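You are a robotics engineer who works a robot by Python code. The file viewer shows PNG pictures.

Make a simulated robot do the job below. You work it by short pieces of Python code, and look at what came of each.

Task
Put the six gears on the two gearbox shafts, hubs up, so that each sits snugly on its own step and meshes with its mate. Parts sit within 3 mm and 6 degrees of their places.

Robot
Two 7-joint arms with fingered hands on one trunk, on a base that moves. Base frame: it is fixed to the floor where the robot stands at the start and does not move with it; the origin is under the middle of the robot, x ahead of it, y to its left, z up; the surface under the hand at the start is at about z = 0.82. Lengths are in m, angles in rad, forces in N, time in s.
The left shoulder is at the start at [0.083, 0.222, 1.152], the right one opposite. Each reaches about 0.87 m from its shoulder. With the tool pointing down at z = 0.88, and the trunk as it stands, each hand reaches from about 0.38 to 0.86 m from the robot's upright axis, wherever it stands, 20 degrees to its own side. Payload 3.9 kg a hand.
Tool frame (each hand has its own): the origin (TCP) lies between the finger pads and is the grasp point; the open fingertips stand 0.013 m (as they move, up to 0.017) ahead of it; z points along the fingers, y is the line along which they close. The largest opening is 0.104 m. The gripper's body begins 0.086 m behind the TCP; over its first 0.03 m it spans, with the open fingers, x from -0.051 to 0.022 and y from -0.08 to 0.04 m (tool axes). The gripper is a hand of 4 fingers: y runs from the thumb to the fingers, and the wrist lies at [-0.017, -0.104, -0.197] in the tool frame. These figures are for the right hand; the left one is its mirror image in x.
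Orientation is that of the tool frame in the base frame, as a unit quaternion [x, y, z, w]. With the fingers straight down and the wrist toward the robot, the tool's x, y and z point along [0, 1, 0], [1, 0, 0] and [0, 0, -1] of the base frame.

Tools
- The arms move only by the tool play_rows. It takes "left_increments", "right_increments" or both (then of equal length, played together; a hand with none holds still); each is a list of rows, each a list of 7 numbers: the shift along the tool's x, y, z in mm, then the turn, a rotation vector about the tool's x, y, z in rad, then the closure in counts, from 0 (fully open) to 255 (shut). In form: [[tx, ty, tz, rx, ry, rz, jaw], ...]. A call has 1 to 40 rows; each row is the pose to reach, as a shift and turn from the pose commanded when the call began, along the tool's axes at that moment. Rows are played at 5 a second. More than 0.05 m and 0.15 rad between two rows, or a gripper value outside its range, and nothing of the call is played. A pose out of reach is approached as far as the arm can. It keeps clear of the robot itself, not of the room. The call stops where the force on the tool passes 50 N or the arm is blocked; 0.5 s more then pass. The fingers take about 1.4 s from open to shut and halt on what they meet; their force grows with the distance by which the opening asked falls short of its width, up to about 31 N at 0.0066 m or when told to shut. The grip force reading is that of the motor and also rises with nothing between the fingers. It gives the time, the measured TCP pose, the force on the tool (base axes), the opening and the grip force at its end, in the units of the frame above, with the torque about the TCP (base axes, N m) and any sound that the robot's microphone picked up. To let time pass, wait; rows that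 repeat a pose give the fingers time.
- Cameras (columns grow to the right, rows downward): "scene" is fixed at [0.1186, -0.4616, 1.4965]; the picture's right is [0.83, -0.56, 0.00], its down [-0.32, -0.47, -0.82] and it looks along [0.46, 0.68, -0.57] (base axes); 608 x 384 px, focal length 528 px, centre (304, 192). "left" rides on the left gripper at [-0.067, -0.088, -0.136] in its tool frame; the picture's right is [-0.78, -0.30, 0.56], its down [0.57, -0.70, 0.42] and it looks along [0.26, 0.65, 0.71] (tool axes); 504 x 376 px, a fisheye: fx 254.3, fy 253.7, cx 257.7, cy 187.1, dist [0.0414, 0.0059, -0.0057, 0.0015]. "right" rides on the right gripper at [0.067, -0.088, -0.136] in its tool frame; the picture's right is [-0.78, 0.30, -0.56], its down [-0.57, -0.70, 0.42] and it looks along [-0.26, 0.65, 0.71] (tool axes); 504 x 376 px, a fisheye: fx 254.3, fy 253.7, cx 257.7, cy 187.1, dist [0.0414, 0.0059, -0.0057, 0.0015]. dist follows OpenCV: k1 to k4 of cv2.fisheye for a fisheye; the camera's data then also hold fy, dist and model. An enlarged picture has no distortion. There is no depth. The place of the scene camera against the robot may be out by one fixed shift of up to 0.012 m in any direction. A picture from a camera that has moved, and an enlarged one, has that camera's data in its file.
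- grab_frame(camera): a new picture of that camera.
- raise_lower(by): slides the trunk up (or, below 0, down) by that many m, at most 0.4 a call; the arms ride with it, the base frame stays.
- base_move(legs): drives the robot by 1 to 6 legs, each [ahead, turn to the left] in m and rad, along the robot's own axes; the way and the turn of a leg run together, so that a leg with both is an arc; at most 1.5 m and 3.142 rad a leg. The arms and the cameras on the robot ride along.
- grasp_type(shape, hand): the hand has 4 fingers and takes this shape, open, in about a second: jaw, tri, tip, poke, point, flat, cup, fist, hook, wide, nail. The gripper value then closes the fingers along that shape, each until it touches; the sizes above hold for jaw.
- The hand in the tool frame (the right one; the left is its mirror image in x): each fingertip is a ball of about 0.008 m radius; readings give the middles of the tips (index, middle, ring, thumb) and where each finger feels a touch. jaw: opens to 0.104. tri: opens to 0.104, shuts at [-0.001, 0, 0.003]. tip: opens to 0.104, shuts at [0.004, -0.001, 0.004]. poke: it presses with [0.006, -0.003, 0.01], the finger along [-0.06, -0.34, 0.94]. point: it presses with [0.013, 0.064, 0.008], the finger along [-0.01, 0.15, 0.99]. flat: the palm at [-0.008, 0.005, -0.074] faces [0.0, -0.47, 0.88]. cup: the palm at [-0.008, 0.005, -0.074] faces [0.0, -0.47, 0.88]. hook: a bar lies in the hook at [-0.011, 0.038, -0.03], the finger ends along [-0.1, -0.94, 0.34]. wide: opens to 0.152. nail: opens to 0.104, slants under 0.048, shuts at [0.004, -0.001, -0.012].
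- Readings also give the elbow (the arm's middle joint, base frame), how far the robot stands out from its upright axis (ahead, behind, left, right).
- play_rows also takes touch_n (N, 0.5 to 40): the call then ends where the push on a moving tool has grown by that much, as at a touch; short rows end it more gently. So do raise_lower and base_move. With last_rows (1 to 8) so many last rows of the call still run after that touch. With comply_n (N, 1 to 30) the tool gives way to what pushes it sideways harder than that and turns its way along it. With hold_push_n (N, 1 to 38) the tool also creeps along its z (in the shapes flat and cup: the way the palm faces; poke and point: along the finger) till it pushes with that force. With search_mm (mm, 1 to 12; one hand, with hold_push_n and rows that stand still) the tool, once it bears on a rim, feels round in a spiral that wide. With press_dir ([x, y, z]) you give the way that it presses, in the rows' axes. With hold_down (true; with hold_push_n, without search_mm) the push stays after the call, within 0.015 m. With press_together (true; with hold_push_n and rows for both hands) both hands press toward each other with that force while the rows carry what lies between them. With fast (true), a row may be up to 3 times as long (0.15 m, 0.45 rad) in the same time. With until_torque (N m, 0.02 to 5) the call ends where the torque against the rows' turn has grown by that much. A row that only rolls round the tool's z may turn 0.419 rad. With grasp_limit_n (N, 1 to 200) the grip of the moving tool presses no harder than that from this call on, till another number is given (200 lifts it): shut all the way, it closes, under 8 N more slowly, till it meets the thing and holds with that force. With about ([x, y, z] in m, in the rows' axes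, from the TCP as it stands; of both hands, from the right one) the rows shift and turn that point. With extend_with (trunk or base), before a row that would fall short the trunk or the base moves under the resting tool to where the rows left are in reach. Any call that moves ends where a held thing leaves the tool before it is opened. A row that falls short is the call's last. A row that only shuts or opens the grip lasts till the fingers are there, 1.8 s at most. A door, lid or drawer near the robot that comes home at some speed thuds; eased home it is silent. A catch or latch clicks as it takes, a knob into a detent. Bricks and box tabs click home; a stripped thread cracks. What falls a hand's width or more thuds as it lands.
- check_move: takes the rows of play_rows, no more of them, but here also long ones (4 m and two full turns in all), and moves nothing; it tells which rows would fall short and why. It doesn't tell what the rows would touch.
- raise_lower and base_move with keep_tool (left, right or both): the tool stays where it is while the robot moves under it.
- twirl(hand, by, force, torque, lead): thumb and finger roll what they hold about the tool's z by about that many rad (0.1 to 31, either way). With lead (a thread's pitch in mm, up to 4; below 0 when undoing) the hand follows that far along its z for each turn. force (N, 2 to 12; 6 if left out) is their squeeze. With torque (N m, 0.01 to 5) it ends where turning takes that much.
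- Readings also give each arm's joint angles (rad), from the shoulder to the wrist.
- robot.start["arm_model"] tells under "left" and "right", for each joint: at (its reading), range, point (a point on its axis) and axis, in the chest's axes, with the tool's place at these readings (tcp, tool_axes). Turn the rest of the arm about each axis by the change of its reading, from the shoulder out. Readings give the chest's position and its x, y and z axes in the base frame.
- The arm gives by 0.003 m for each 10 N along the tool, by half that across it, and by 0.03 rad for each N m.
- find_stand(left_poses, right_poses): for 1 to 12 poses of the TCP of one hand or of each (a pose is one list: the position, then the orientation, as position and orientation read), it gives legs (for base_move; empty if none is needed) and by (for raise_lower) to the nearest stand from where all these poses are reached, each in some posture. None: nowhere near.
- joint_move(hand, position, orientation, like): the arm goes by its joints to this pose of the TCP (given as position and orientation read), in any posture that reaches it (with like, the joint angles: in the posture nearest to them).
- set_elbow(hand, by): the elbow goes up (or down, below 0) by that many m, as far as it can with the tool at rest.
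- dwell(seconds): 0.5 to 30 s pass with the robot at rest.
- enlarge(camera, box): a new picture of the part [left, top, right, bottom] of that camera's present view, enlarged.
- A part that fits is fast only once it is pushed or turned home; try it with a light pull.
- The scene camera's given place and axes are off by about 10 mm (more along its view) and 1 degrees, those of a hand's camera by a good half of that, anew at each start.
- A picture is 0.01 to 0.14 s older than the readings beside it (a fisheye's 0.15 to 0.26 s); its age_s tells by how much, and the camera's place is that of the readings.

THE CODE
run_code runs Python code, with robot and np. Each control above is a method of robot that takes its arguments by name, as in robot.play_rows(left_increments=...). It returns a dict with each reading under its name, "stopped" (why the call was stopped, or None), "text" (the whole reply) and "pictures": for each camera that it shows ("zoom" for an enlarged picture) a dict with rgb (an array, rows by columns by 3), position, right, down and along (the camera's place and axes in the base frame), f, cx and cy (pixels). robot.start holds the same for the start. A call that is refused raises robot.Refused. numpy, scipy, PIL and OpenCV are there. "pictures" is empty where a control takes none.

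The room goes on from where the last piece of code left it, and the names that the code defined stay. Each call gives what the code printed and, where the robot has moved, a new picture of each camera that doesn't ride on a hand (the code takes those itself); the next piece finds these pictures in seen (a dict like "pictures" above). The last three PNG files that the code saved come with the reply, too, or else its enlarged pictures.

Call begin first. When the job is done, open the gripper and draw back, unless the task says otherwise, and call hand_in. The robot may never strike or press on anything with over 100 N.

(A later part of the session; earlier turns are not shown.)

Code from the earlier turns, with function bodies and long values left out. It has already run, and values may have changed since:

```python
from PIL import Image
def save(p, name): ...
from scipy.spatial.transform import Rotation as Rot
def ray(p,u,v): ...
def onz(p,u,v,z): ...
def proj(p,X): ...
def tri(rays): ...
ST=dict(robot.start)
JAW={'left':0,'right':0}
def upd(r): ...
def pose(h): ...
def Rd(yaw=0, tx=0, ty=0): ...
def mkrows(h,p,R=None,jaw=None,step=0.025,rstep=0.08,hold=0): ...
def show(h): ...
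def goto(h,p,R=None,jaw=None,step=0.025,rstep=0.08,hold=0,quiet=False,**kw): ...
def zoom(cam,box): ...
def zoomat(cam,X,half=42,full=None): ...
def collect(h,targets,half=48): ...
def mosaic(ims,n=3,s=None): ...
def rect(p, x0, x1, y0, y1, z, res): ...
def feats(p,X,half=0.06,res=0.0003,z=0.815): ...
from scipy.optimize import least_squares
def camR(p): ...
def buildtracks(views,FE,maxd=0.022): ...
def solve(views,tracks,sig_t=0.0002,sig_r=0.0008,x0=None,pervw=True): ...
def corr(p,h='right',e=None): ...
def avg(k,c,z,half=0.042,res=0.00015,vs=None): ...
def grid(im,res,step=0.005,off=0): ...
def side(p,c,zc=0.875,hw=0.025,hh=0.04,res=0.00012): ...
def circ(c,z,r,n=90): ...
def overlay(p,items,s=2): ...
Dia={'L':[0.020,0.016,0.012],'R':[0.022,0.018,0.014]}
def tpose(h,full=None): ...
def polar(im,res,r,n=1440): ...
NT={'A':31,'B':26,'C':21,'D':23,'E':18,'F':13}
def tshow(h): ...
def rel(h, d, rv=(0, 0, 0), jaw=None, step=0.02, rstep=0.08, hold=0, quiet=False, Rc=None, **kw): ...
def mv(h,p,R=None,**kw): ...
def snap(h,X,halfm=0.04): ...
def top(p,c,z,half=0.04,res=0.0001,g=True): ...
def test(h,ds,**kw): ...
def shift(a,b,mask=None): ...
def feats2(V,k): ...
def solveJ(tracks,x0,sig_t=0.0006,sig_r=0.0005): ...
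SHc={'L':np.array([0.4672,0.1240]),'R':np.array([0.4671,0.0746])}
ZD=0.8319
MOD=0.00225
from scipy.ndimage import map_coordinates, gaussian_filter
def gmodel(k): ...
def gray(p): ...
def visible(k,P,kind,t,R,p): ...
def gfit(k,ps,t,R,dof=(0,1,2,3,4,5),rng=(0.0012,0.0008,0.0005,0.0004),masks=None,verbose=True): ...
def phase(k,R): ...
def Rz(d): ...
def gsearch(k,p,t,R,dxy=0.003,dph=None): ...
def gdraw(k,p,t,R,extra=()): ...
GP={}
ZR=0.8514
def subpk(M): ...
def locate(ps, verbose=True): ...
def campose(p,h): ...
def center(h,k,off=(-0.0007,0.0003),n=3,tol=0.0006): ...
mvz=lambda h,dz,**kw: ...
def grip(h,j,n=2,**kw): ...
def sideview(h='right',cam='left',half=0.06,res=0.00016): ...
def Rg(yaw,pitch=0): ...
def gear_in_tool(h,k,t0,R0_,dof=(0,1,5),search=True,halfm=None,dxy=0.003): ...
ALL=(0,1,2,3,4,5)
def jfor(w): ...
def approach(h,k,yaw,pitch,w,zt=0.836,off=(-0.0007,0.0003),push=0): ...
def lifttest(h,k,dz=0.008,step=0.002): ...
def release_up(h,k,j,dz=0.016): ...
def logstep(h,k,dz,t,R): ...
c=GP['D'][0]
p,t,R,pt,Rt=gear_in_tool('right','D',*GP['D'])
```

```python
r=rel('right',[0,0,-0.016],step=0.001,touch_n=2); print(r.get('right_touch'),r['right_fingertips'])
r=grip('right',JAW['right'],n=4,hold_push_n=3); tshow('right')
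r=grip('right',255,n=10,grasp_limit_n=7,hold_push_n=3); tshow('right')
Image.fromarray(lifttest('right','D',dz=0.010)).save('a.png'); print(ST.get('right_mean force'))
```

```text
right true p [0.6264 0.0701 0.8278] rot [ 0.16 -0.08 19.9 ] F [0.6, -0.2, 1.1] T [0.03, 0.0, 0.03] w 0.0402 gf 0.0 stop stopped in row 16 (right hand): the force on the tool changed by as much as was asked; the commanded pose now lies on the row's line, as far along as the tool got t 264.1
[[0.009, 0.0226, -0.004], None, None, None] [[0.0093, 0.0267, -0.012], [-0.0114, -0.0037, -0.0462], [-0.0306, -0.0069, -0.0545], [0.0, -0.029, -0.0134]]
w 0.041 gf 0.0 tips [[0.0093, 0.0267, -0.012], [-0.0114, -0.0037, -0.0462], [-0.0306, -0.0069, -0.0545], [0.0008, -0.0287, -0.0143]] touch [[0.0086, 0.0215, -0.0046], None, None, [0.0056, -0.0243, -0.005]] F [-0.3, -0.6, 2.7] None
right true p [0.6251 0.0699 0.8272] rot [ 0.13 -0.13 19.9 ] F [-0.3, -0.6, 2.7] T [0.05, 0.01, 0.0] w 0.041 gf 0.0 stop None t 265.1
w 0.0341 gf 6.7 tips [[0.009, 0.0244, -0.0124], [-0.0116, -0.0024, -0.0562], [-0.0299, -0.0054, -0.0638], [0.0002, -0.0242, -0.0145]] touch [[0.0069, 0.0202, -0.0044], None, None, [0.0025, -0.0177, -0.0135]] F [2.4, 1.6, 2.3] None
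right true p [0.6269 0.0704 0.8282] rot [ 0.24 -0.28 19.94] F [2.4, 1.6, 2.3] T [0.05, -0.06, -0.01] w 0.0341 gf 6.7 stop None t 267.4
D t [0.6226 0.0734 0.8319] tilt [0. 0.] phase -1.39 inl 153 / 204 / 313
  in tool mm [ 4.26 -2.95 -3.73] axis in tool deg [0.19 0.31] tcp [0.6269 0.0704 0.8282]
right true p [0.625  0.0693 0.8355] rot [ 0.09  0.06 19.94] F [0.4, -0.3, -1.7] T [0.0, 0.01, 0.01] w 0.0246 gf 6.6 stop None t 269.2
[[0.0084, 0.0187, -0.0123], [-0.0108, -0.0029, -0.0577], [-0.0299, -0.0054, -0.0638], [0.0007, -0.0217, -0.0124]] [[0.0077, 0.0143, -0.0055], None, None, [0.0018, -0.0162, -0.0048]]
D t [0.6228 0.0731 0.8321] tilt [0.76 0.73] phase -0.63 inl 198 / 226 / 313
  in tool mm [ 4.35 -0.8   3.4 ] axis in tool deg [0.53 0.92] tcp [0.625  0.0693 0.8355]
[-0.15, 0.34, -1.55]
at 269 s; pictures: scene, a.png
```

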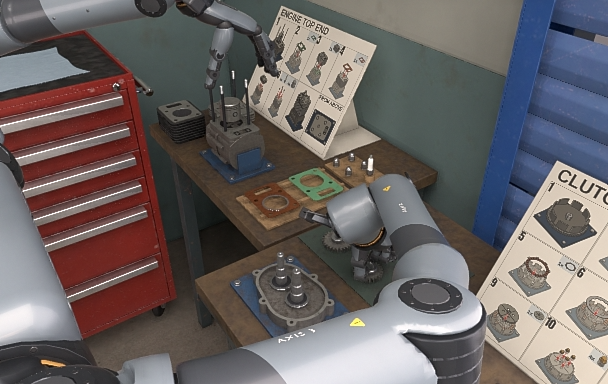

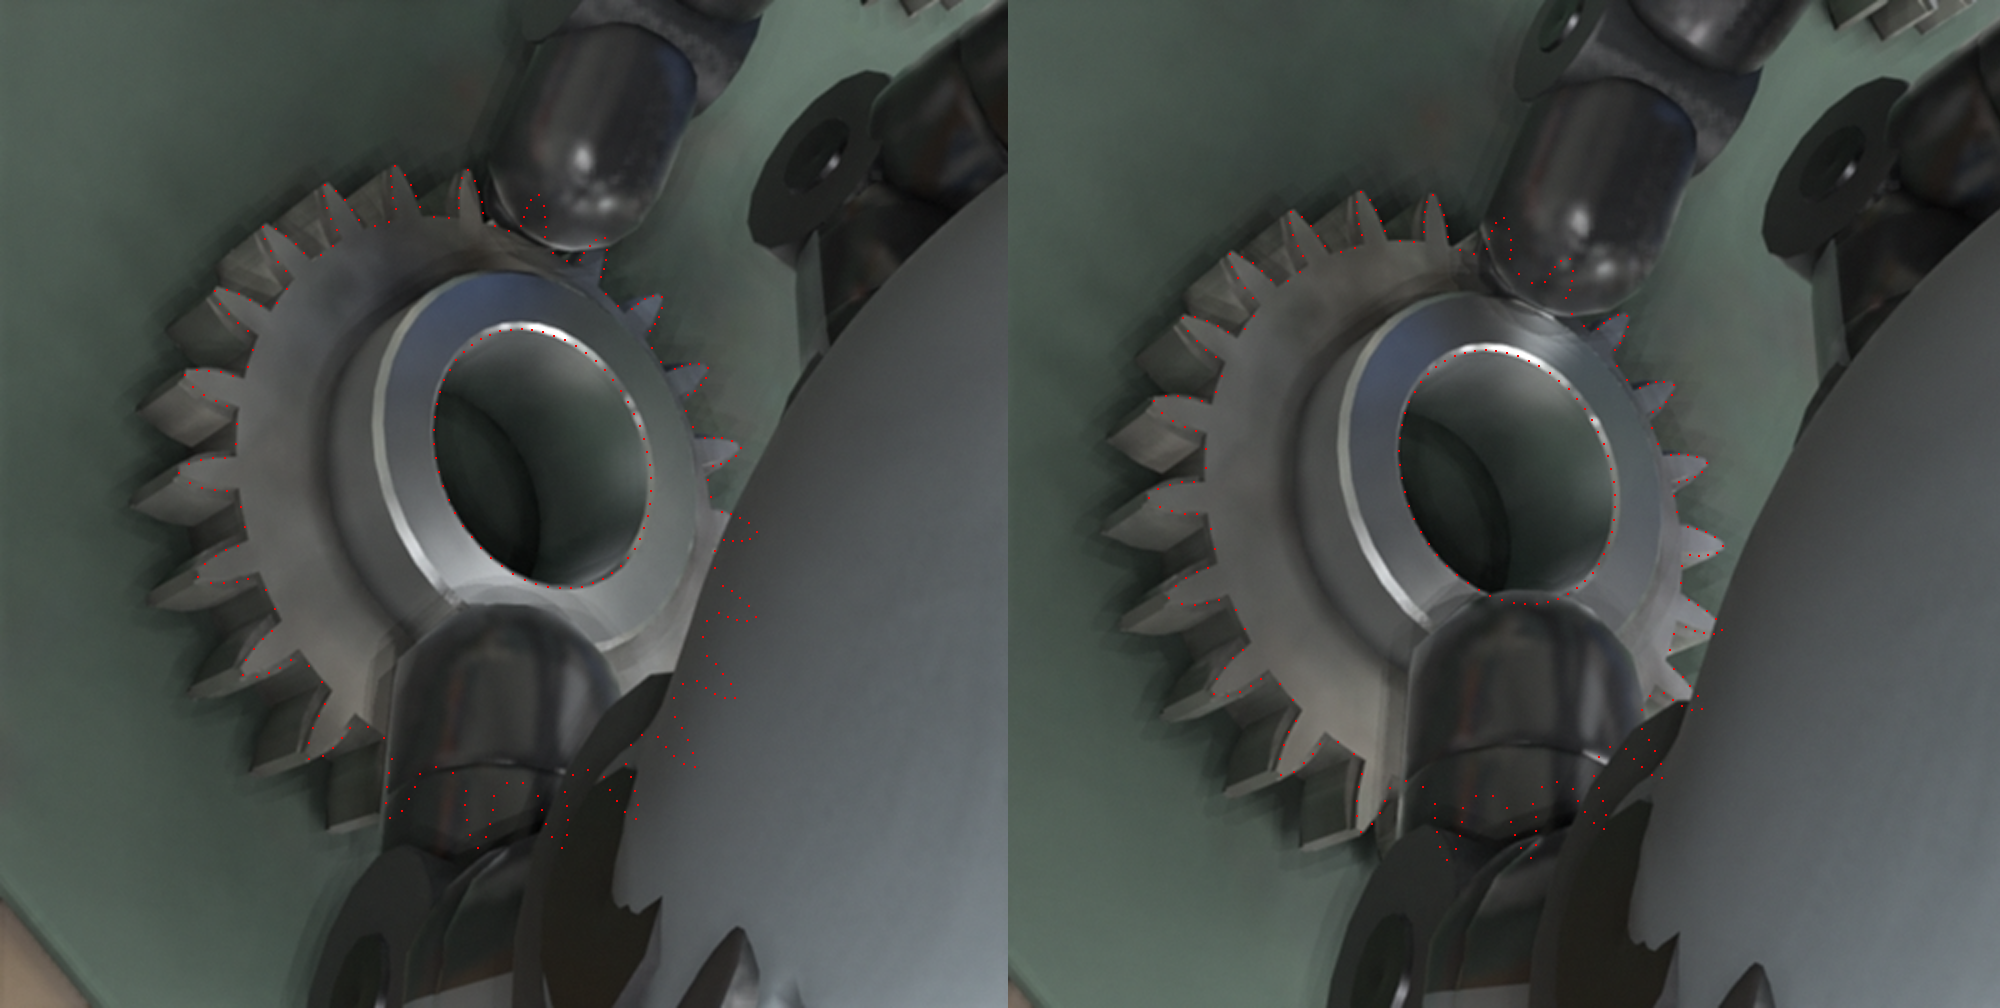

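```python
t,R=np.array([0.6228,0.0731,0.8321]),Rz(-0.6)
for i in range(5): t,R=logstep('right','D',0.001,t+[0,0,0.0008],R)
upd(robot.dwell(seconds=4))
t,R=logstep('right','D',0.0,t,R)
p=snap('right',t,0.05); save(p,'a.png')
```

```text
z 0.8370 F [0.05, -0.02, -1.12] w 0.0246 7.0 gear in tool [ 4.3 -0.7  3.5] gz 0.8335 [0.7 0.8] 202 None
    tips [[8.4, 18.7, -12.3], [-10.8, -2.9, -57.7], [0.7, -21.7, -12.4]] touch [[7.1, 14.5, -5.0], None, None, [2.3, -16.1, -5.3]]
z 0.8386 F [0.03, 0.33, -1.32] w 0.0246 6.9 gear in tool [ 4.3 -0.7  3.6] gz 0.8350 [0.6 0.6] 204 None
    tips [[8.4, 18.7, -12.3], [-10.8, -2.9, -57.7], [0.7, -21.7, -12.4]] touch [[6.7, 14.1, -4.8], None, None, [2.9, -15.5, -5.6]]
z 0.8388 F [-0.12, -0.33, -1.31] w 0.0246 6.6 gear in tool [ 4.4 -0.8  3.3] gz 0.8354 [0.8 0.7] 187 None
    tips [[8.4, 18.7, -12.3], [-10.8, -2.9, -57.7], [0.7, -21.7, -12.4]] touch [[6.9, 13.5, -4.7], None, None, [1.7, -16.4, -4.3]]
z 0.8402 F [0.11, 0.0, -1.39] w 0.0246 7.6 gear in tool [ 4.3 -0.8  3.5] gz 0.8367 [0.7 0.8] 193 None
    tips [[8.4, 18.7, -12.3], [-10.8, -2.9, -57.7], [0.7, -21.7, -12.4]] touch [[7.7, 14.3, -5.3], None, None, [1.9, -16.5, -4.3]]
z 0.8415 F [-0.29, -0.17, -1.2] w 0.0246 7.5 gear in tool [ 4.4 -0.9  3.2] gz 0.8383 [0.8 0.7] 191 None
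    tips [[8.4, 18.7, -12.3], [-10.8, -2.9, -57.7], [0.7, -21.7, -12.4]] touch [[6.7, 14.2, -4.7], None, None, [2.1, -15.2, -5.4]]
z 0.8415 F [-0.02, -0.03, -1.44] w 0.0246 7.2 gear in tool [ 4.4 -0.8  3.4] gz 0.8381 [0.8 0.7] 186 None
    tips [[8.4, 18.7, -12.3], [-10.8, -2.9, -57.7], [0.7, -21.7, -12.4]] touch [[6.4, 14.0, -4.4], None, None, [2.1, -16.0, -5.3]]
at 280 s; pictures: scene, a.png
```

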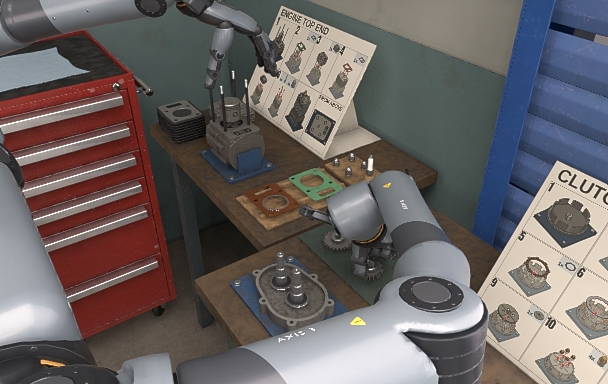

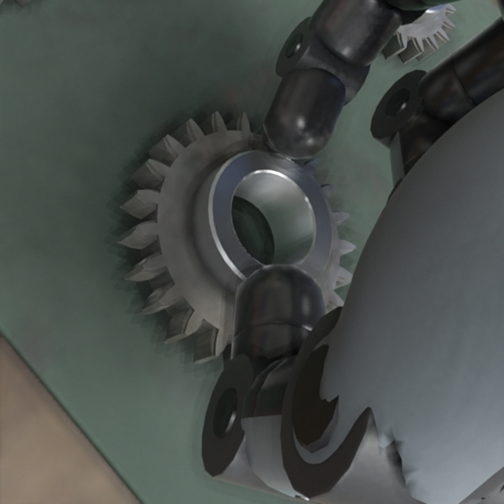

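```python
r=rel('right',[0,0,-0.009],step=0.001,touch_n=2)
grip('right',155,n=3)
rel('right',[0,0,0.018],step=0.005,hold=2,quiet=True)
p,t,R,pt,Rt=gear_in_tool('right','D',[0.6228,0.0731,ZD],Rz(-0.6),dxy=0.003); GP['D']=(t,R)
SG={'right':1,'left':-1}
def Rn(h,yaw,lean=6): return Rd(yaw)@Rot.from_euler('y',SG[h]*lean,degrees=True).as_matrix()
def PINCH(h): return np.array([0.0046*SG[h],-0.0012,-0.0046])
def nail_center(h,k,zp,n=3,tol=0.0007):
    # bring the pinch point over the gear axis at height zp
    for i in range(n):
        p,t,R,pt,Rt=gear_in_tool(h,k,*GP[k])
        q=pt+Rt@PINCH(h); d=np.r_[t[:2],zp]-q
        print('   pinch',q,'d',(d*1000).round(1))
        if np.linalg.norm(d[:2])<tol and abs(d[2])<0.001: break
        rel(h,d,step=0.004,hold=2,quiet=True)
c=GP['D'][0]; R=Rn('right',30)
mv('right',np.r_[c[:2],0.855]-R@PINCH('right'),R,step=0.01,hold=2)
nail_center('right','D',0.846,n=2)
nail_center('right','D',0.8355,n=3)
grip('right',255,n=8,grasp_limit_n=9); tshow('right')
Image.fromarray(lifttest('right','D',dz=0.010,step=0.001)).save('a.png'); print(ST.get('right_mean force'))
```

```text
right true p [0.6263 0.0708 0.8336] rot [ 0.29 -0.24 19.88] F [0.1, -0.2, -0.5] T [0.02, -0.02, -0.02] w 0.0246 gf 6.9 stop None t 282.3
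w 0.0403 gf 0.0 tips [[0.01, 0.0265, -0.0126], [-0.0116, -0.0028, -0.0462], [-0.0301, -0.0069, -0.0544], [0.0002, -0.0294, -0.0131]] touch None F [0.3, 0.4, -0.3] None
D t [0.6223 0.0728 0.8319] tilt [0. 0.] phase -0.79 inl 166 / 233 / 313
  in tool mm [ 4.66 -1.53 18.35] axis in tool deg [0.13 0.12] tcp [0.6253 0.0689 0.8502]
right true p [0.6261 0.0702 0.8506] rot [ 5.3   1.75 30.02] F [-0.4, -0.6, 0.1] T [0.02, 0.03, 0.0] w 0.0403 gf 0.0 stop None t 286.3
D t [0.6236 0.0731 0.8319] tilt [0. 0.] phase -0.61 inl 209 / 249 / 313
  in tool mm [ 1.96 -0.62 18.94] axis in tool deg [ 5.5  -0.31] tcp [0.6261 0.0702 0.8506]
   pinch [0.6231 0.0732 0.8556] d [ 0.6 -0.1 -9.6]
D t [0.6224 0.0738 0.8319] tilt [0. 0.] phase -0.81 inl 146 / 211 / 313
  in tool mm [ 2.9  -1.66  8.93] axis in tool deg [ 5.54 -0.39] tcp [0.6258 0.0714 0.8405]
   pinch [0.6227 0.0744 0.8455] d [-0.3 -0.6  0.5]
D t [0.6225 0.0739 0.8319] tilt [0. 0.] phase -0.83 inl 146 / 200 / 313
  in tool mm [ 2.9  -1.63  8.93] axis in tool deg [ 5.54 -0.39] tcp [0.6258 0.0714 0.8405]
   pinch [0.6227 0.0744 0.8455] d [ -0.3  -0.6 -10. ]
D t [0.6233 0.0724 0.8319] tilt [0. 0.] phase -0.75 inl 135 / 192 / 313
  in tool mm [ 4.01 -1.05 -0.51] axis in tool deg [ 5.49 -0.36] tcp [0.6261 0.0695 0.831 ]
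   pinch [0.6231 0.0725 0.836 ] d [ 0.2 -0.1 -0.5]
w 0.0254 gf 5.6 tips [[0.0088, 0.0189, -0.012], [-0.012, -0.003, -0.052], [-0.0302, -0.006, -0.0604], [0.0005, -0.0224, -0.0129]] touch [[0.0059, 0.0144, -0.0055], None, None, [0.001, -0.0164, -0.0075]] F [-1.2, -1.0, 2.8] None
right true p [0.6256 0.0691 0.8323] rot [ 5.27  1.69 29.94] F [-1.2, -1.0, 2.8] T [0.01, 0.05, 0.0] w 0.0254 gf 5.6 stop None t 291.1
D t [0.6223 0.072  0.8319] tilt [0. 0.] phase -0.67 inl 150 / 201 / 313
  in tool mm [ 4.05 -1.38  0.76] axis in tool deg [ 5.45 -0.27] tcp [0.6256 0.0691 0.8323]
right true p [0.625  0.0687 0.8426] rot [ 5.24  1.79 29.95] F [-0.5, -0.5, -0.9] T [-0.04, 0.0, -0.01] w 0.0227 gf 9.3 stop None t 293.8
[[0.0096, 0.0176, -0.0105], [-0.0114, -0.0027, -0.0567], [-0.0309, -0.0049, -0.0638], [0.0005, -0.0224, -0.0129]] [[0.004, 0.0133, -0.0039], None, None, [0.0026, -0.0154, -0.0051]]
D t [0.6222 0.0713 0.8394] tilt [0.4  0.75] phase -0.76 inl 192 / 212 / 313
  in tool mm [ 3.25 -1.07  3.5 ] axis in tool deg [5.9  0.35] tcp [0.625  0.0687 0.8426]
[-0.43, -0.29, -1.28]
at 294 s; pictures: scene, a.png
```

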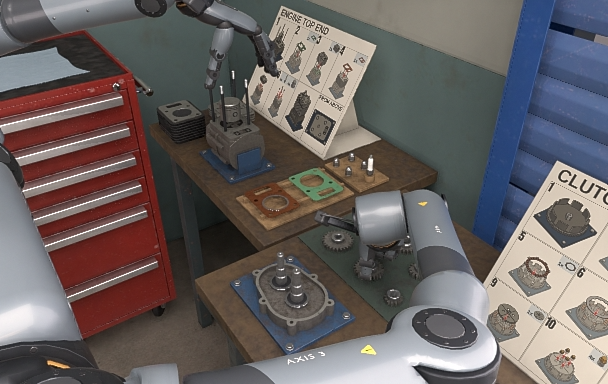

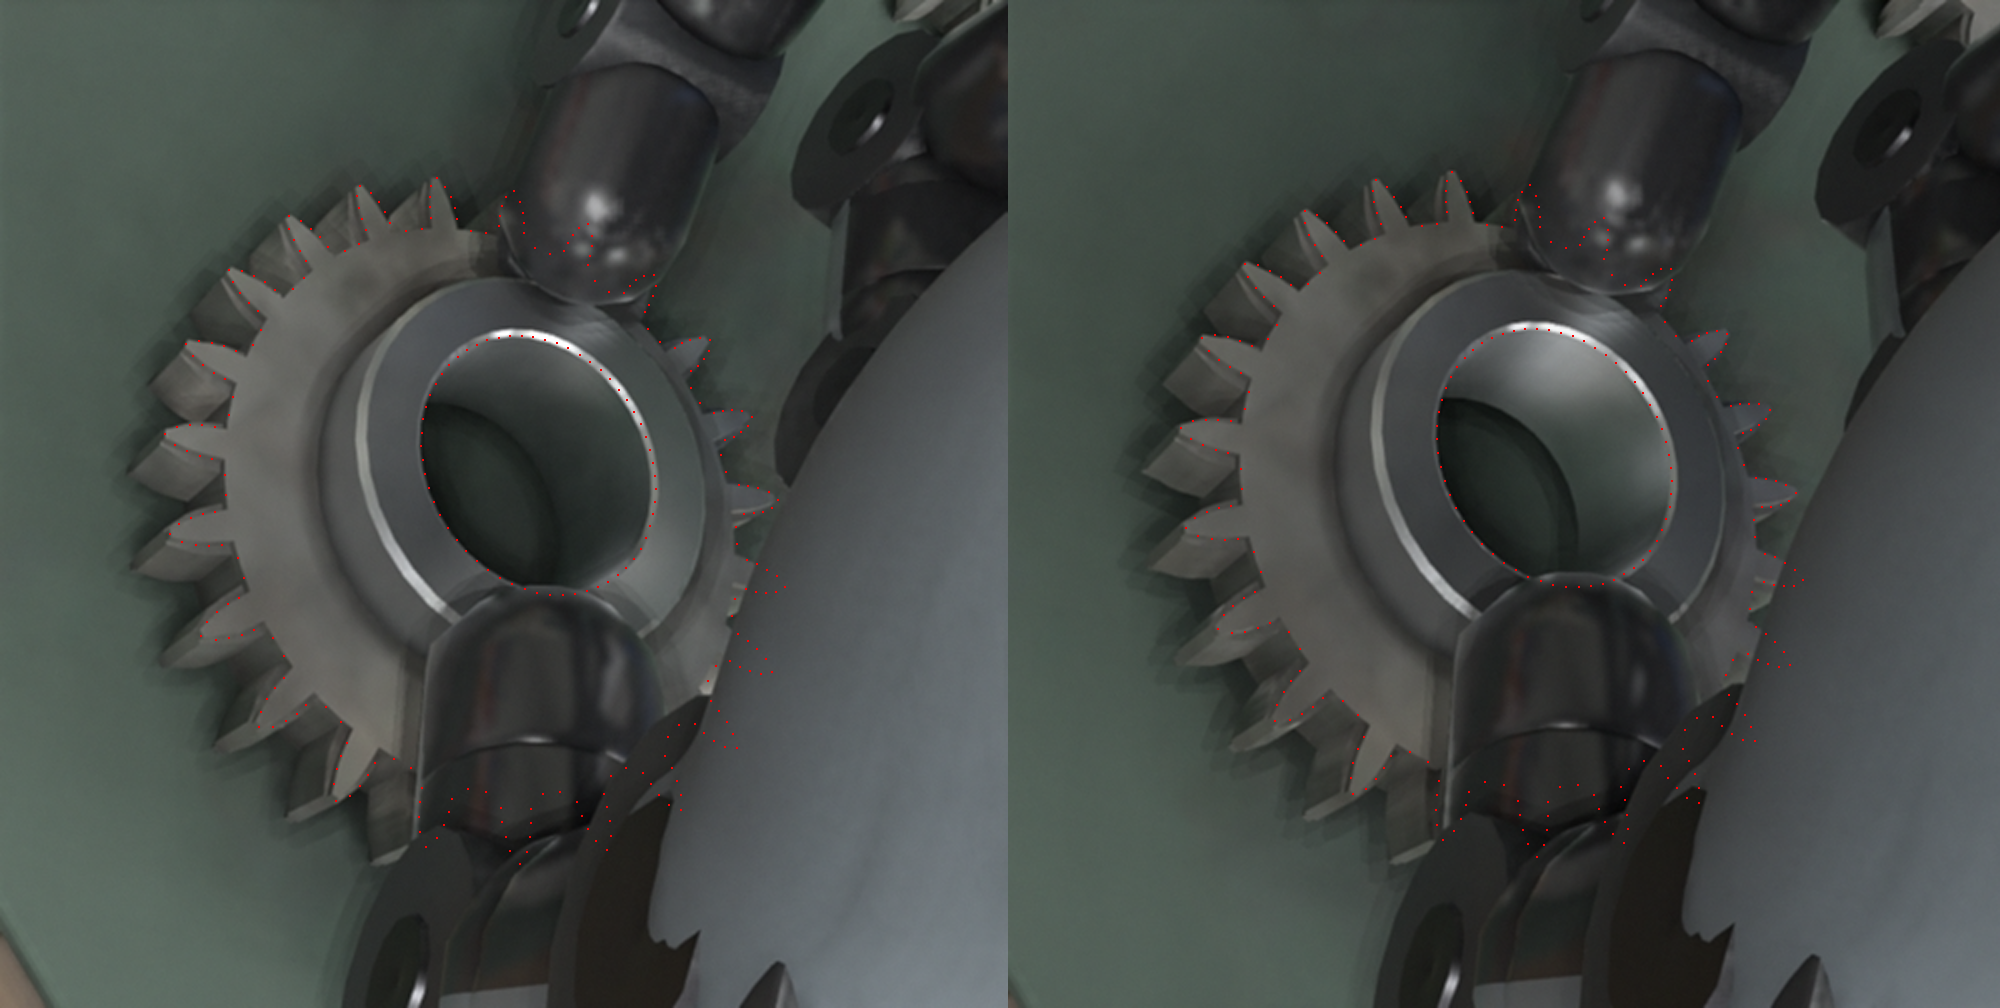

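```python
def held(h,k,tt,Rt_g,dof=ALL,draw=None,search=False):
    # tt,Rt_g: gear pose in the tool frame; refit
    pt,Rt=tpose(h)
    p,t,R,pt,Rt=gear_in_tool(h,k,pt+Rt@tt,Rt@Rt_g,dof=dof,search=search)
    if draw: Image.fromarray(gdraw(k,p,t,R)).save(draw)
    return Rt.T@(t-pt),Rt.T@R
pt,Rt=tpose('right'); H=(np.array([3.25,-1.07,3.5])/1000,Rt.T@Rz(-0.76))
H=held('right','D',*H)
Rc=Rt
rows=[]
for d in [(-10,0,0),(-20,0,0),(-10,0,0),(0,0,0),(0,10,0),(0,-5,0),(0,0,0),(0,0,10),(0,0,0),(0,0,10),(0,0,0),(0,0,0),(0,0,0)]:
    rows.append([*map(float,Rc.T@np.array(d,float)),0,0,0,255])
r=upd(robot.play_rows(right_increments=rows)); tshow('right'); print(r.get('right_touch'),r.get('right_mean force'))
H=held('right','D',*H)
upd(robot.dwell(seconds=8)); H=held('right','D',*H); print(ST['right_mean force'])
```

```text
D t [0.6222 0.0713 0.8395] tilt [0.47 0.83] phase -0.81 inl 183 / 207 / 313
  in tool mm [ 3.24 -1.09  3.49] axis in tool deg [5.94 0.45] tcp [0.625  0.0687 0.8426]
right true p [0.6267 0.0701 0.8405] rot [ 5.59  2.02 29.92] F [-0.7, 0.2, -0.6] T [0.02, 0.03, 0.01] w 0.0227 gf 9.3 stop None t 296.5
[[0.0038, 0.0142, -0.0039], None, None, [0.0019, -0.0161, -0.0051]] [-0.23, 0.04, -1.42]
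D t [0.624  0.0726 0.8374] tilt [0.71 0.71] phase -0.92 inl 188 / 207 / 313
  in tool mm [ 3.22 -1.05  3.55] axis in tool deg [6.1  0.47] tcp [0.6267 0.0701 0.8405]
D t [0.6236 0.0724 0.8373] tilt [-0.89  0.41] phase -0.97 inl 182 / 208 / 313
  in tool mm [ 3.03 -1.37  3.91] axis in tool deg [ 6.63 -1.04] tcp [0.6266 0.0702 0.8409]
[-0.08, -0.01, -1.41]
at 305 s; pictures: scene, 926_zoom.png, 931_zoom.png, 935_zoom.png
```

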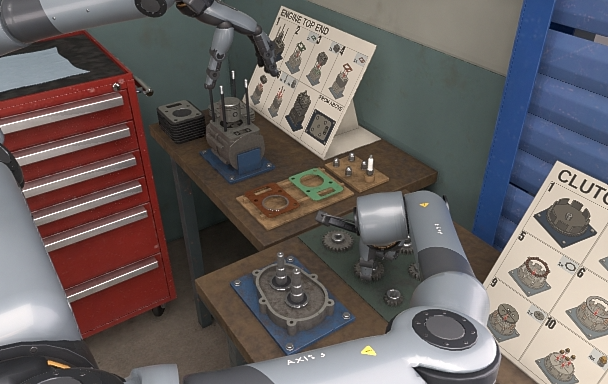

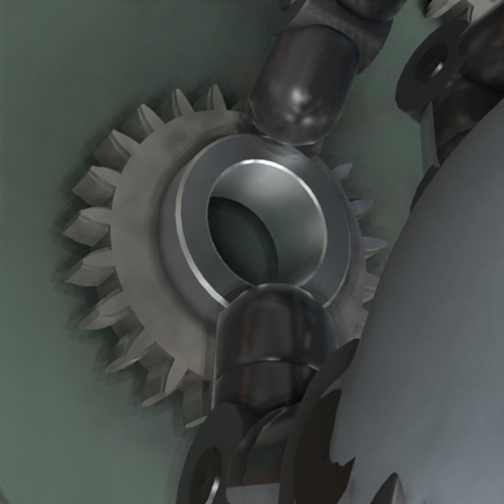

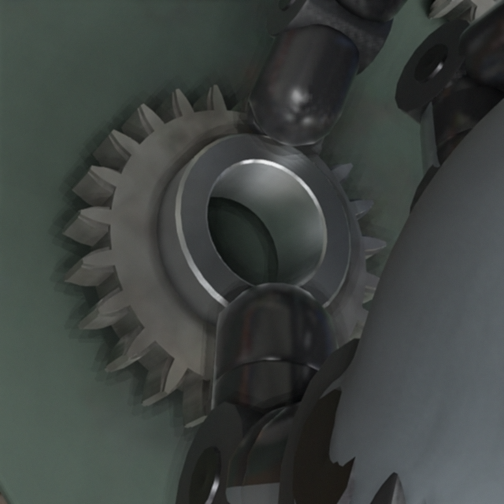

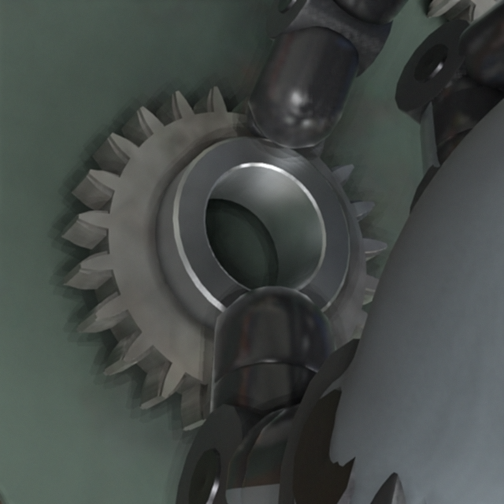

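```python
for i in range(3):
    r=upd(robot.dwell(seconds=8)); H=held('right','D',*H); print(ST['right_mean force'],r.get('right_touch'),r['right_fingertips'],r['right_grasp_force'],r['stopped'])
save(snap('right',[0.6236,0.0724,0.84],0.04),'a.png')
```

```text
D t [0.6234 0.0727 0.8374] tilt [-0.62  0.28] phase -2.26 inl 189 / 208 / 313
  in tool mm [ 3.45 -1.45  3.87] axis in tool deg [ 6.38 -0.86] tcp [0.6266 0.0702 0.8409]
[0.0, 0.06, -1.37] [[0.0038, 0.0145, -0.0037], None, None, [0.0013, -0.017, -0.0039]] [[0.0096, 0.0176, -0.0105], [-0.0114, -0.0027, -0.0567], [-0.0309, -0.0049, -0.0638], [0.0008, -0.0212, -0.0126]] 9.0 None
D t [0.6237 0.0727 0.8371] tilt [0.58 1.58] phase -1.66 inl 189 / 207 / 313
  in tool mm [ 3.27 -1.21  4.13] axis in tool deg [6.9  0.83] tcp [0.6266 0.0702 0.8409]
[0.03, -0.03, -1.41] [[0.0046, 0.0143, -0.0028], None, None, [0.0012, -0.016, -0.0039]] [[0.0089, 0.0174, -0.0096], [-0.0114, -0.0027, -0.0567], [-0.0309, -0.0049, -0.0638], [0.0005, -0.0219, -0.0137]] 9.1 None
D t [0.6234 0.0726 0.8373] tilt [-0.63  0.55] phase -1.81 inl 184 / 209 / 313
  in tool mm [ 3.3  -1.47  3.95] axis in tool deg [ 6.62 -0.75] tcp [0.6266 0.0702 0.8409]
[0.0, -0.02, -1.46] [[0.0036, 0.0133, -0.0042], None, None, [0.001, -0.0168, -0.0039]] [[0.0093, 0.0185, -0.0109], [-0.0114, -0.0027, -0.0567], [-0.0309, -0.0049, -0.0638], [0.0001, -0.0227, -0.0122]] 8.8 None
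at 329 s; pictures: scene, a.png
```

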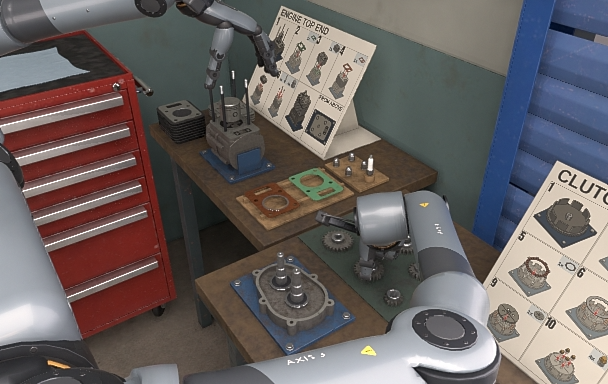

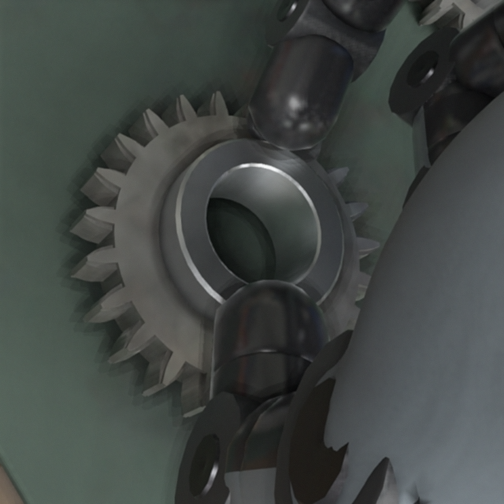

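```python
LV=([0.53,0.27,0.99],Rd(-35))
print(robot.check_move(left_increments=mkrows('left',*LV))['text'][:100])
goto('left',*LV)
def gear_to(h,H,pos,R=None,**kw):
    # move so that the gear's origin (disc top centre) is at pos
    pt,Rt=tpose(h); R=Rt if R is None else R
    return mv(h,np.array(pos)-R@H[0],R,**kw)
rel('right',[0,0,0.045],step=0.008)
gear_to('right',H,[0.56,0.10,0.935],Rn('right',35),step=0.01)
gear_to('right',H,[*SHc['L'],0.932],Rn('right',35),step=0.01,hold=2)
H=held('right','D',*H)
a=robot.grab_frame(camera='left')['pictures']['left']['rgb'];b=robot.grab_frame(camera='right')['pictures']['right']['rgb']
pl=snap('left',[*SHc['L'],0.90],0.06); pr=snap('right',[*SHc['L'],0.90],0.06)
Image.fromarray(mosaic([a,b,pl['rgb'],pr['rgb']],2)).save('a.png'); print(ST['right_joint angles'],ST['right_elbow'])
```

```text
every row is in reach
left fingertips at the last pose, as now bent (base frame): [[0.571, 0.226, 0.
left p [0.5299 0.2692 0.9899] err rot [  0.16   0.   -34.82] F [0.8, -0.2, -0.9] T [-0.01, 0.02, -0.01] w 0.1037 gf 0.2 stop None t 330.7
right true p [0.6261 0.0692 0.8849] rot [ 5.77  1.95 29.98] F [-1.2, 0.8, -1.1] T [-0.01, 0.0, 0.01] w 0.0217 gf 9.2 stop None t 332.2
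right true p [0.5621 0.0989 0.9392] rot [ 5.41  1.74 35.02] F [-0.1, 0.1, -1.1] T [-0.04, 0.02, 0.0] w 0.0217 gf 9.3 stop None t 334.3
right true p [0.4704 0.1203 0.9361] rot [ 5.85  1.98 35.03] F [0.3, 0.5, -1.8] T [0.0, 0.0, -0.01] w 0.0217 gf 9.3 stop None t 336.8
D t [0.4674 0.1221 0.9323] tilt [-1.31 -0.42] phase 4.99 inl 126 / 144 / 313
  in tool mm [ 2.72 -1.4   4.08] axis in tool deg [ 6.47 -1.44] tcp [0.4704 0.1203 0.9361]
[1.532, 0.717, -1.363, 1.791, -1.95, 0.967, -2.182] [0.3672, -0.3047, 1.1869]
at 337 s; pictures: scene, a.png
```

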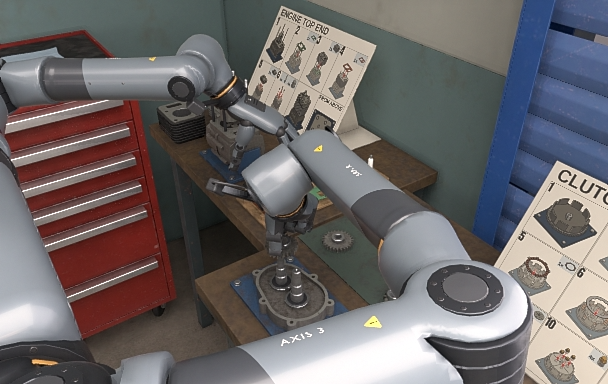

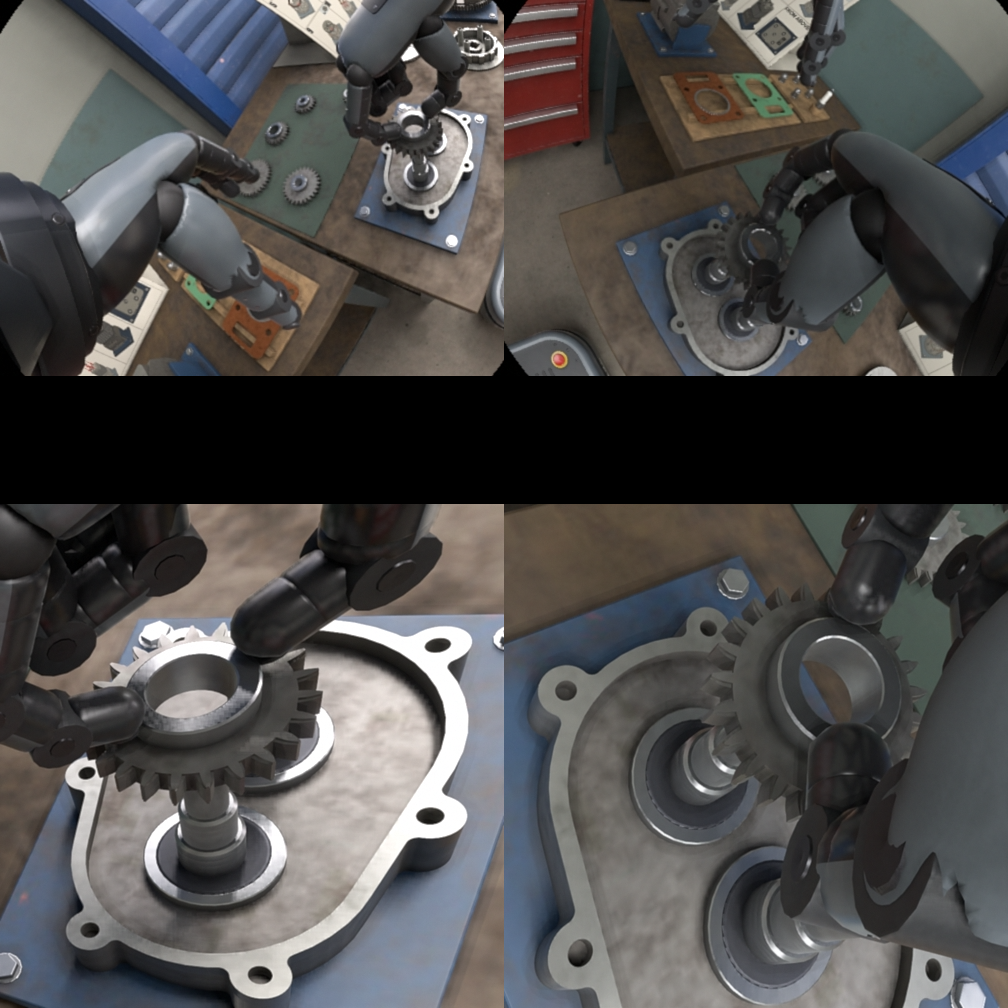

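```python
def gfit(k,ps,t,R,dof=(0,1,2,3,4,5),rng=(0.0012,0.0008,0.0005,0.0004),verbose=True,signed=True):
    if isinstance(ps,dict): ps=[ps]
    P,Nn,kind=gmodel(k); gs=[gray(p) for p in ps]; t=np.array(t,float); dof=list(dof)
    for rg in rng:
        obs=[]
        for j,(p,g) in enumerate(zip(ps,gs)):
            W=P@R.T+t; Nw=Nn@R.T; u=proj(p,W); tang=np.cross(R[:,2],Nw)
            dt=proj(p,W+1e-4*tang)-u; n2=np.stack([dt[:,1],-dt[:,0]],1); n2/=np.linalg.norm(n2,axis=1)[:,None]
            dn=proj(p,W+1e-4*Nw)-u; n2*=np.sign((n2*dn).sum(1))[:,None]
            sc=np.median(np.linalg.norm(dt,axis=1))/1e-4
            s=np.arange(-rg*sc-0.5,rg*sc+0.75,0.25)
            S_=u[:,None]+s[None,:,None]*n2[:,None]-0.5
            I=map_coordinates(g,[S_[...,1],S_[...,0]],order=1,mode='nearest'); Gd=-(I[:,4:]-I[:,:-4]); ss=s[2:-2]
            if not signed: Gd=np.where(Gd>0,Gd,-0.6*Gd)*np.exp(-0.5*(ss/(rg*sc))**2)
            i=Gd.argmax(1); st=Gd.max(1)
            ok=(st>0.03)&(i>0)&(i<len(ss)-1)&visible(k,P,kind,t,R,p)&(u>3).all(1)&(u<np.array(g.shape[::-1])-3).all(1)
            if signed: ok&=map_coordinates(g,[u[:,1]-2*n2[:,1],u[:,0]-2*n2[:,0]],order=1,mode='nearest')>np.log(15+35)
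            obs.append((p,ok,u+ss[i][:,None]*n2,n2,sc))
        def f(x):
            y=np.zeros(6);y[dof]=x; Rn_=Rot.from_rotvec(y[3:]).as_matrix()@R
            return np.concatenate([((proj(p,P[ok]@Rn_.T+t+y[:3])-q[ok])*n2[ok]).sum(1)/sc*1000 for p,ok,q,n2,sc in obs])
        so=least_squares(f,np.zeros(len(dof)),loss='cauchy',f_scale=0.12,x_scale=np.array([1e-3]*3+[0.03]*3)[dof])
        y=np.zeros(6);y[dof]=so.x; R=Rot.from_rotvec(y[3:]).as_matrix()@R; t=t+y[:3]
    inl=(np.abs(so.fun)<0.2).sum()
    if verbose: print(k,'t',t,'tilt',np.degrees(R[:2,2]).round(2),'phase',round(phase(k,R),2),'inl',inl,'/',len(so.fun),'/',len(P)*len(ps))
    return t,R,inl
def located(cam,X,halfm):
    ps=[snap(cam,[0.467,0.155,ZR],0.06),snap(cam,[0.467,0.075,ZR],0.075)]
    d=locate(ps); p=snap(cam,X,halfm); p['position']=p['position']+d
    return p,d
def bright(im,g=0.7): return (255*(im/255.)**g).astype(np.uint8)
def measure(h,k,H,sh,cams=('right','left'),name='a.png',extra=None):
    pt,Rt=tpose(h); t=pt+Rt@H[0]; R=Rt@H[1]; ps={}
    for cam in cams:
        ps[cam],d=located(cam,t,max(0.032,MOD*NT[k]/2+0.014))
        if cam==h: t=t+d; pt=pt+d
    t,R,_=gfit(k,ps[h],t,R,signed=False,verbose=False,rng=(0.001,0.0007,0.0005))
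    t,R,_=gfit(k,list(ps.values()),t,R,signed=False,rng=(0.001,0.0007,0.0005,0.0004))
    bot=t-0.010*R[:,2]
    print('bottom z %.4f'%bot[2],'offset mm',((bot[:2]-SHc[sh])*1000).round(2),'hubtop offset',(((t+0.008*R[:,2])[:2]-SHc[sh])*1000).round(2),'in tool',(Rt.T@(t-pt)*1000).round(2))
    ex=[(circ(SHc[sh],0.912,Dia[sh][2]/2-0.001,40),(0,255,0))]+(extra or [])
    Image.fromarray(np.hstack([bright(gdraw(k,p,t,R,ex))[4:-4,4:-4] for p in ps.values()])).save(name)
    return (Rt.T@(t-pt),Rt.T@R),t,R
H,t,R=measure('right','D',H,'L')
```

```text
locate [ 2.49 -0.16  0.67] lugs [0, 1, 1, 3] res mm [-0.11  0.15 -0.01 -0.02 -0.01  0.01  0.11 -0.1 ]
locate [ 0.01  0.27 -0.35] lugs [0, 1, 0, 3, 5] res mm [-0.01  0.01  0.01 -0.02 -0.03  0.04  0.03 -0.   -0.01 -0.02]
D t [0.4695 0.1219 0.9337] tilt [-1.39  0.38] phase 4.8 inl 357 / 456 / 626
bottom z 0.9237 offset mm [ 2.49 -2.15] hubtop offset [ 2.06 -2.03] in tool [ 3.04 -1.79  3.44]
at 337 s; pictures: a.png
```

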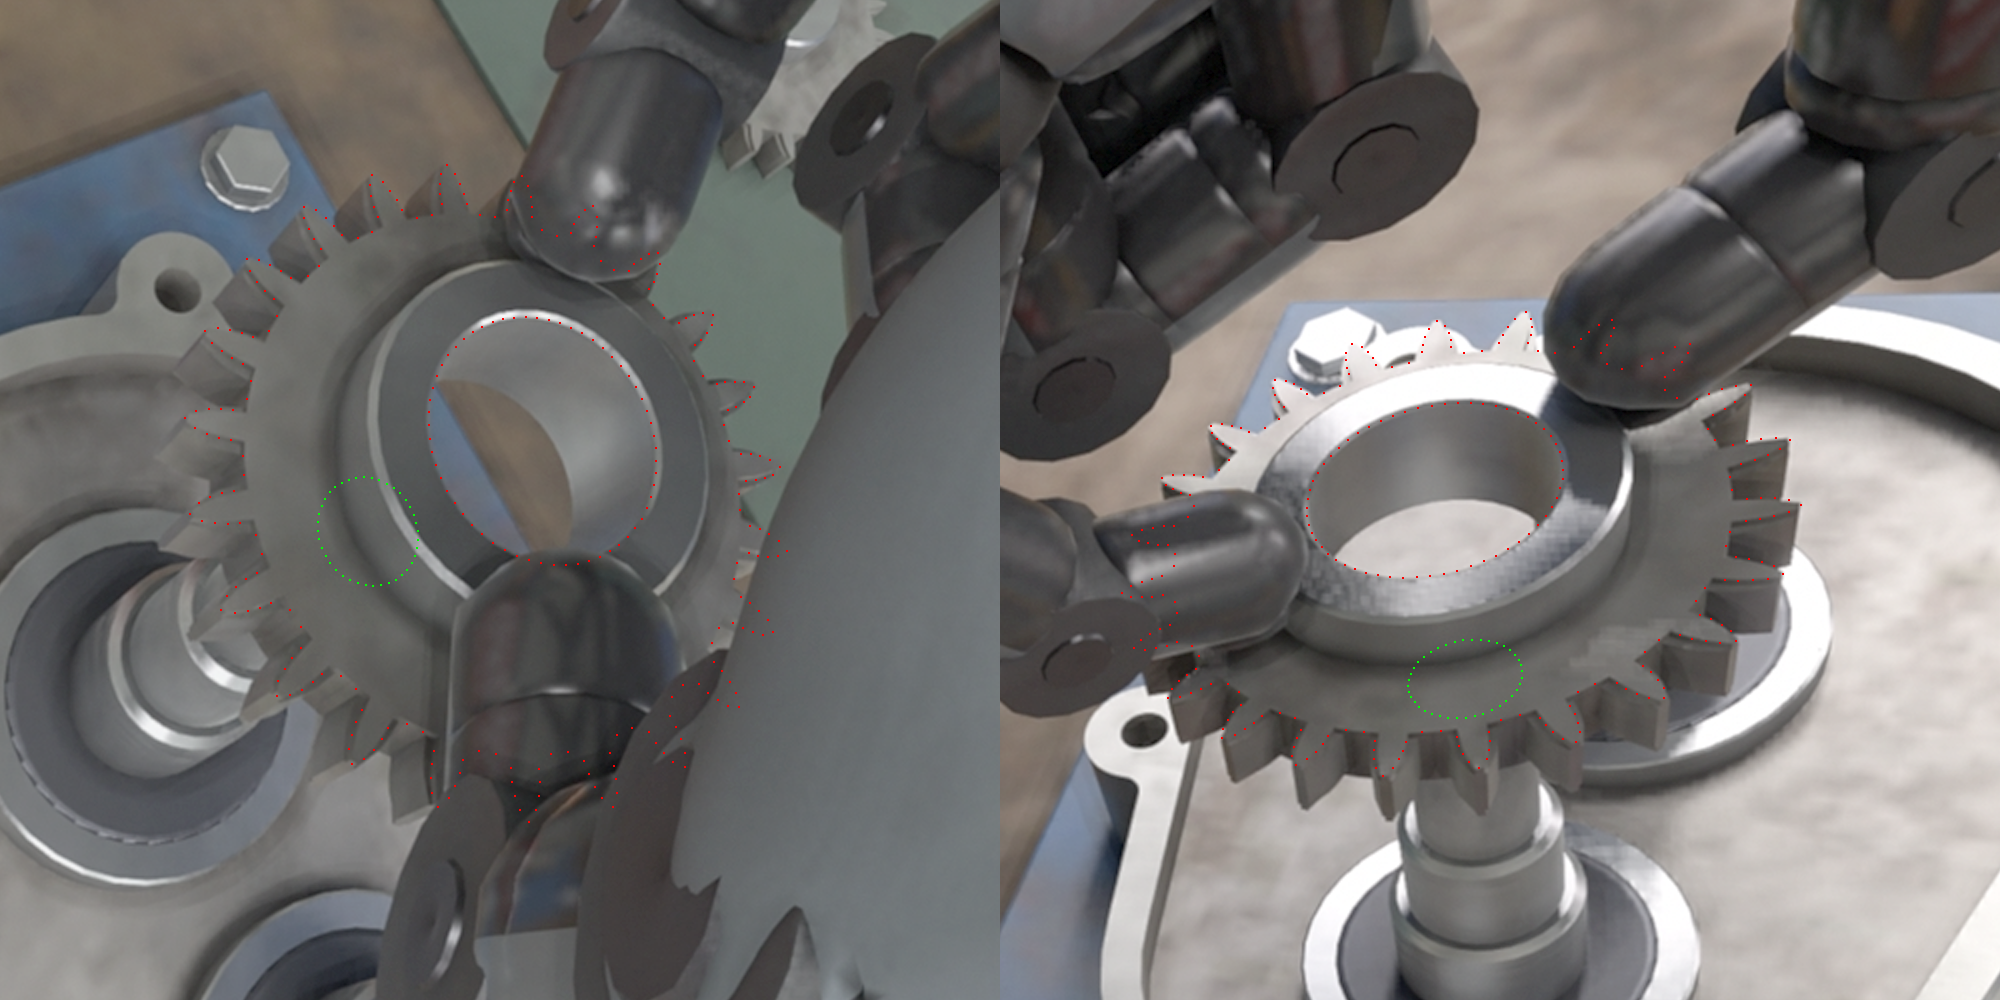

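```python
def corr_xy(h,t,R,sh,dz=0,rv=(0,0,0),**kw):
    m=t-0.008*R[:,2]
    d=np.r_[SHc[sh]-m[:2],dz]
    return rel(h,d,rv,step=0.003,hold=2,quiet=True,**kw)
corr_xy('right',t,R,'L',-0.006)
H,t,R=measure('right','D',H,'L')
corr_xy('right',t,R,'L')
r=rel('right',[0,0,0.900-t[2]],step=0.003,touch_n=2.5,hold=1)
H,t,R=measure('right','D',H,'L')
```

```text
locate [0.69 1.55 0.42] lugs [1, 1, 3] res mm [-0.04  0.   -0.04  0.01  0.08 -0.02]
locate [ 0.3   0.48 -0.46] lugs [0, 1, 0, 3, 4, 5] res mm [-0.02  0.04 -0.01 -0.01  0.01  0.01  0.05 -0.02 -0.02  0.   -0.   -0.02]
D t [0.4665 0.1253 0.9271] tilt [-1.52  0.19] phase 4.9 inl 351 / 454 / 626
bottom z 0.9171 offset mm [-0.41  1.26] hubtop offset [-0.89  1.32] in tool [ 2.92 -1.79  3.21]
right true p [0.4693 0.1223 0.903 ] rot [ 6.13  1.52 35.04] F [0.7, 0.6, -0.8] T [0.0, -0.02, 0.0] w 0.0217 gf 8.8 stop None t 341.2
locate [ 0.75 -0.74  1.46] lugs [1, 1, 3] res mm [-0.04 -0.   -0.02  0.    0.05  0.01]
locate [ 0.2   0.35 -0.28] lugs [0, 1, 0, 3] res mm [-0.03  0.04 -0.    0.   -0.01  0.02  0.05 -0.08]
D t [0.4665 0.1235 0.9018] tilt [-1.43  0.1 ] phase 3.62 inl 338 / 448 / 626
bottom z 0.8918 offset mm [-0.44 -0.5 ] hubtop offset [-0.88 -0.47] in tool [ 3.32 -1.85  2.99]
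at 341 s; pictures: scene, a.png
```

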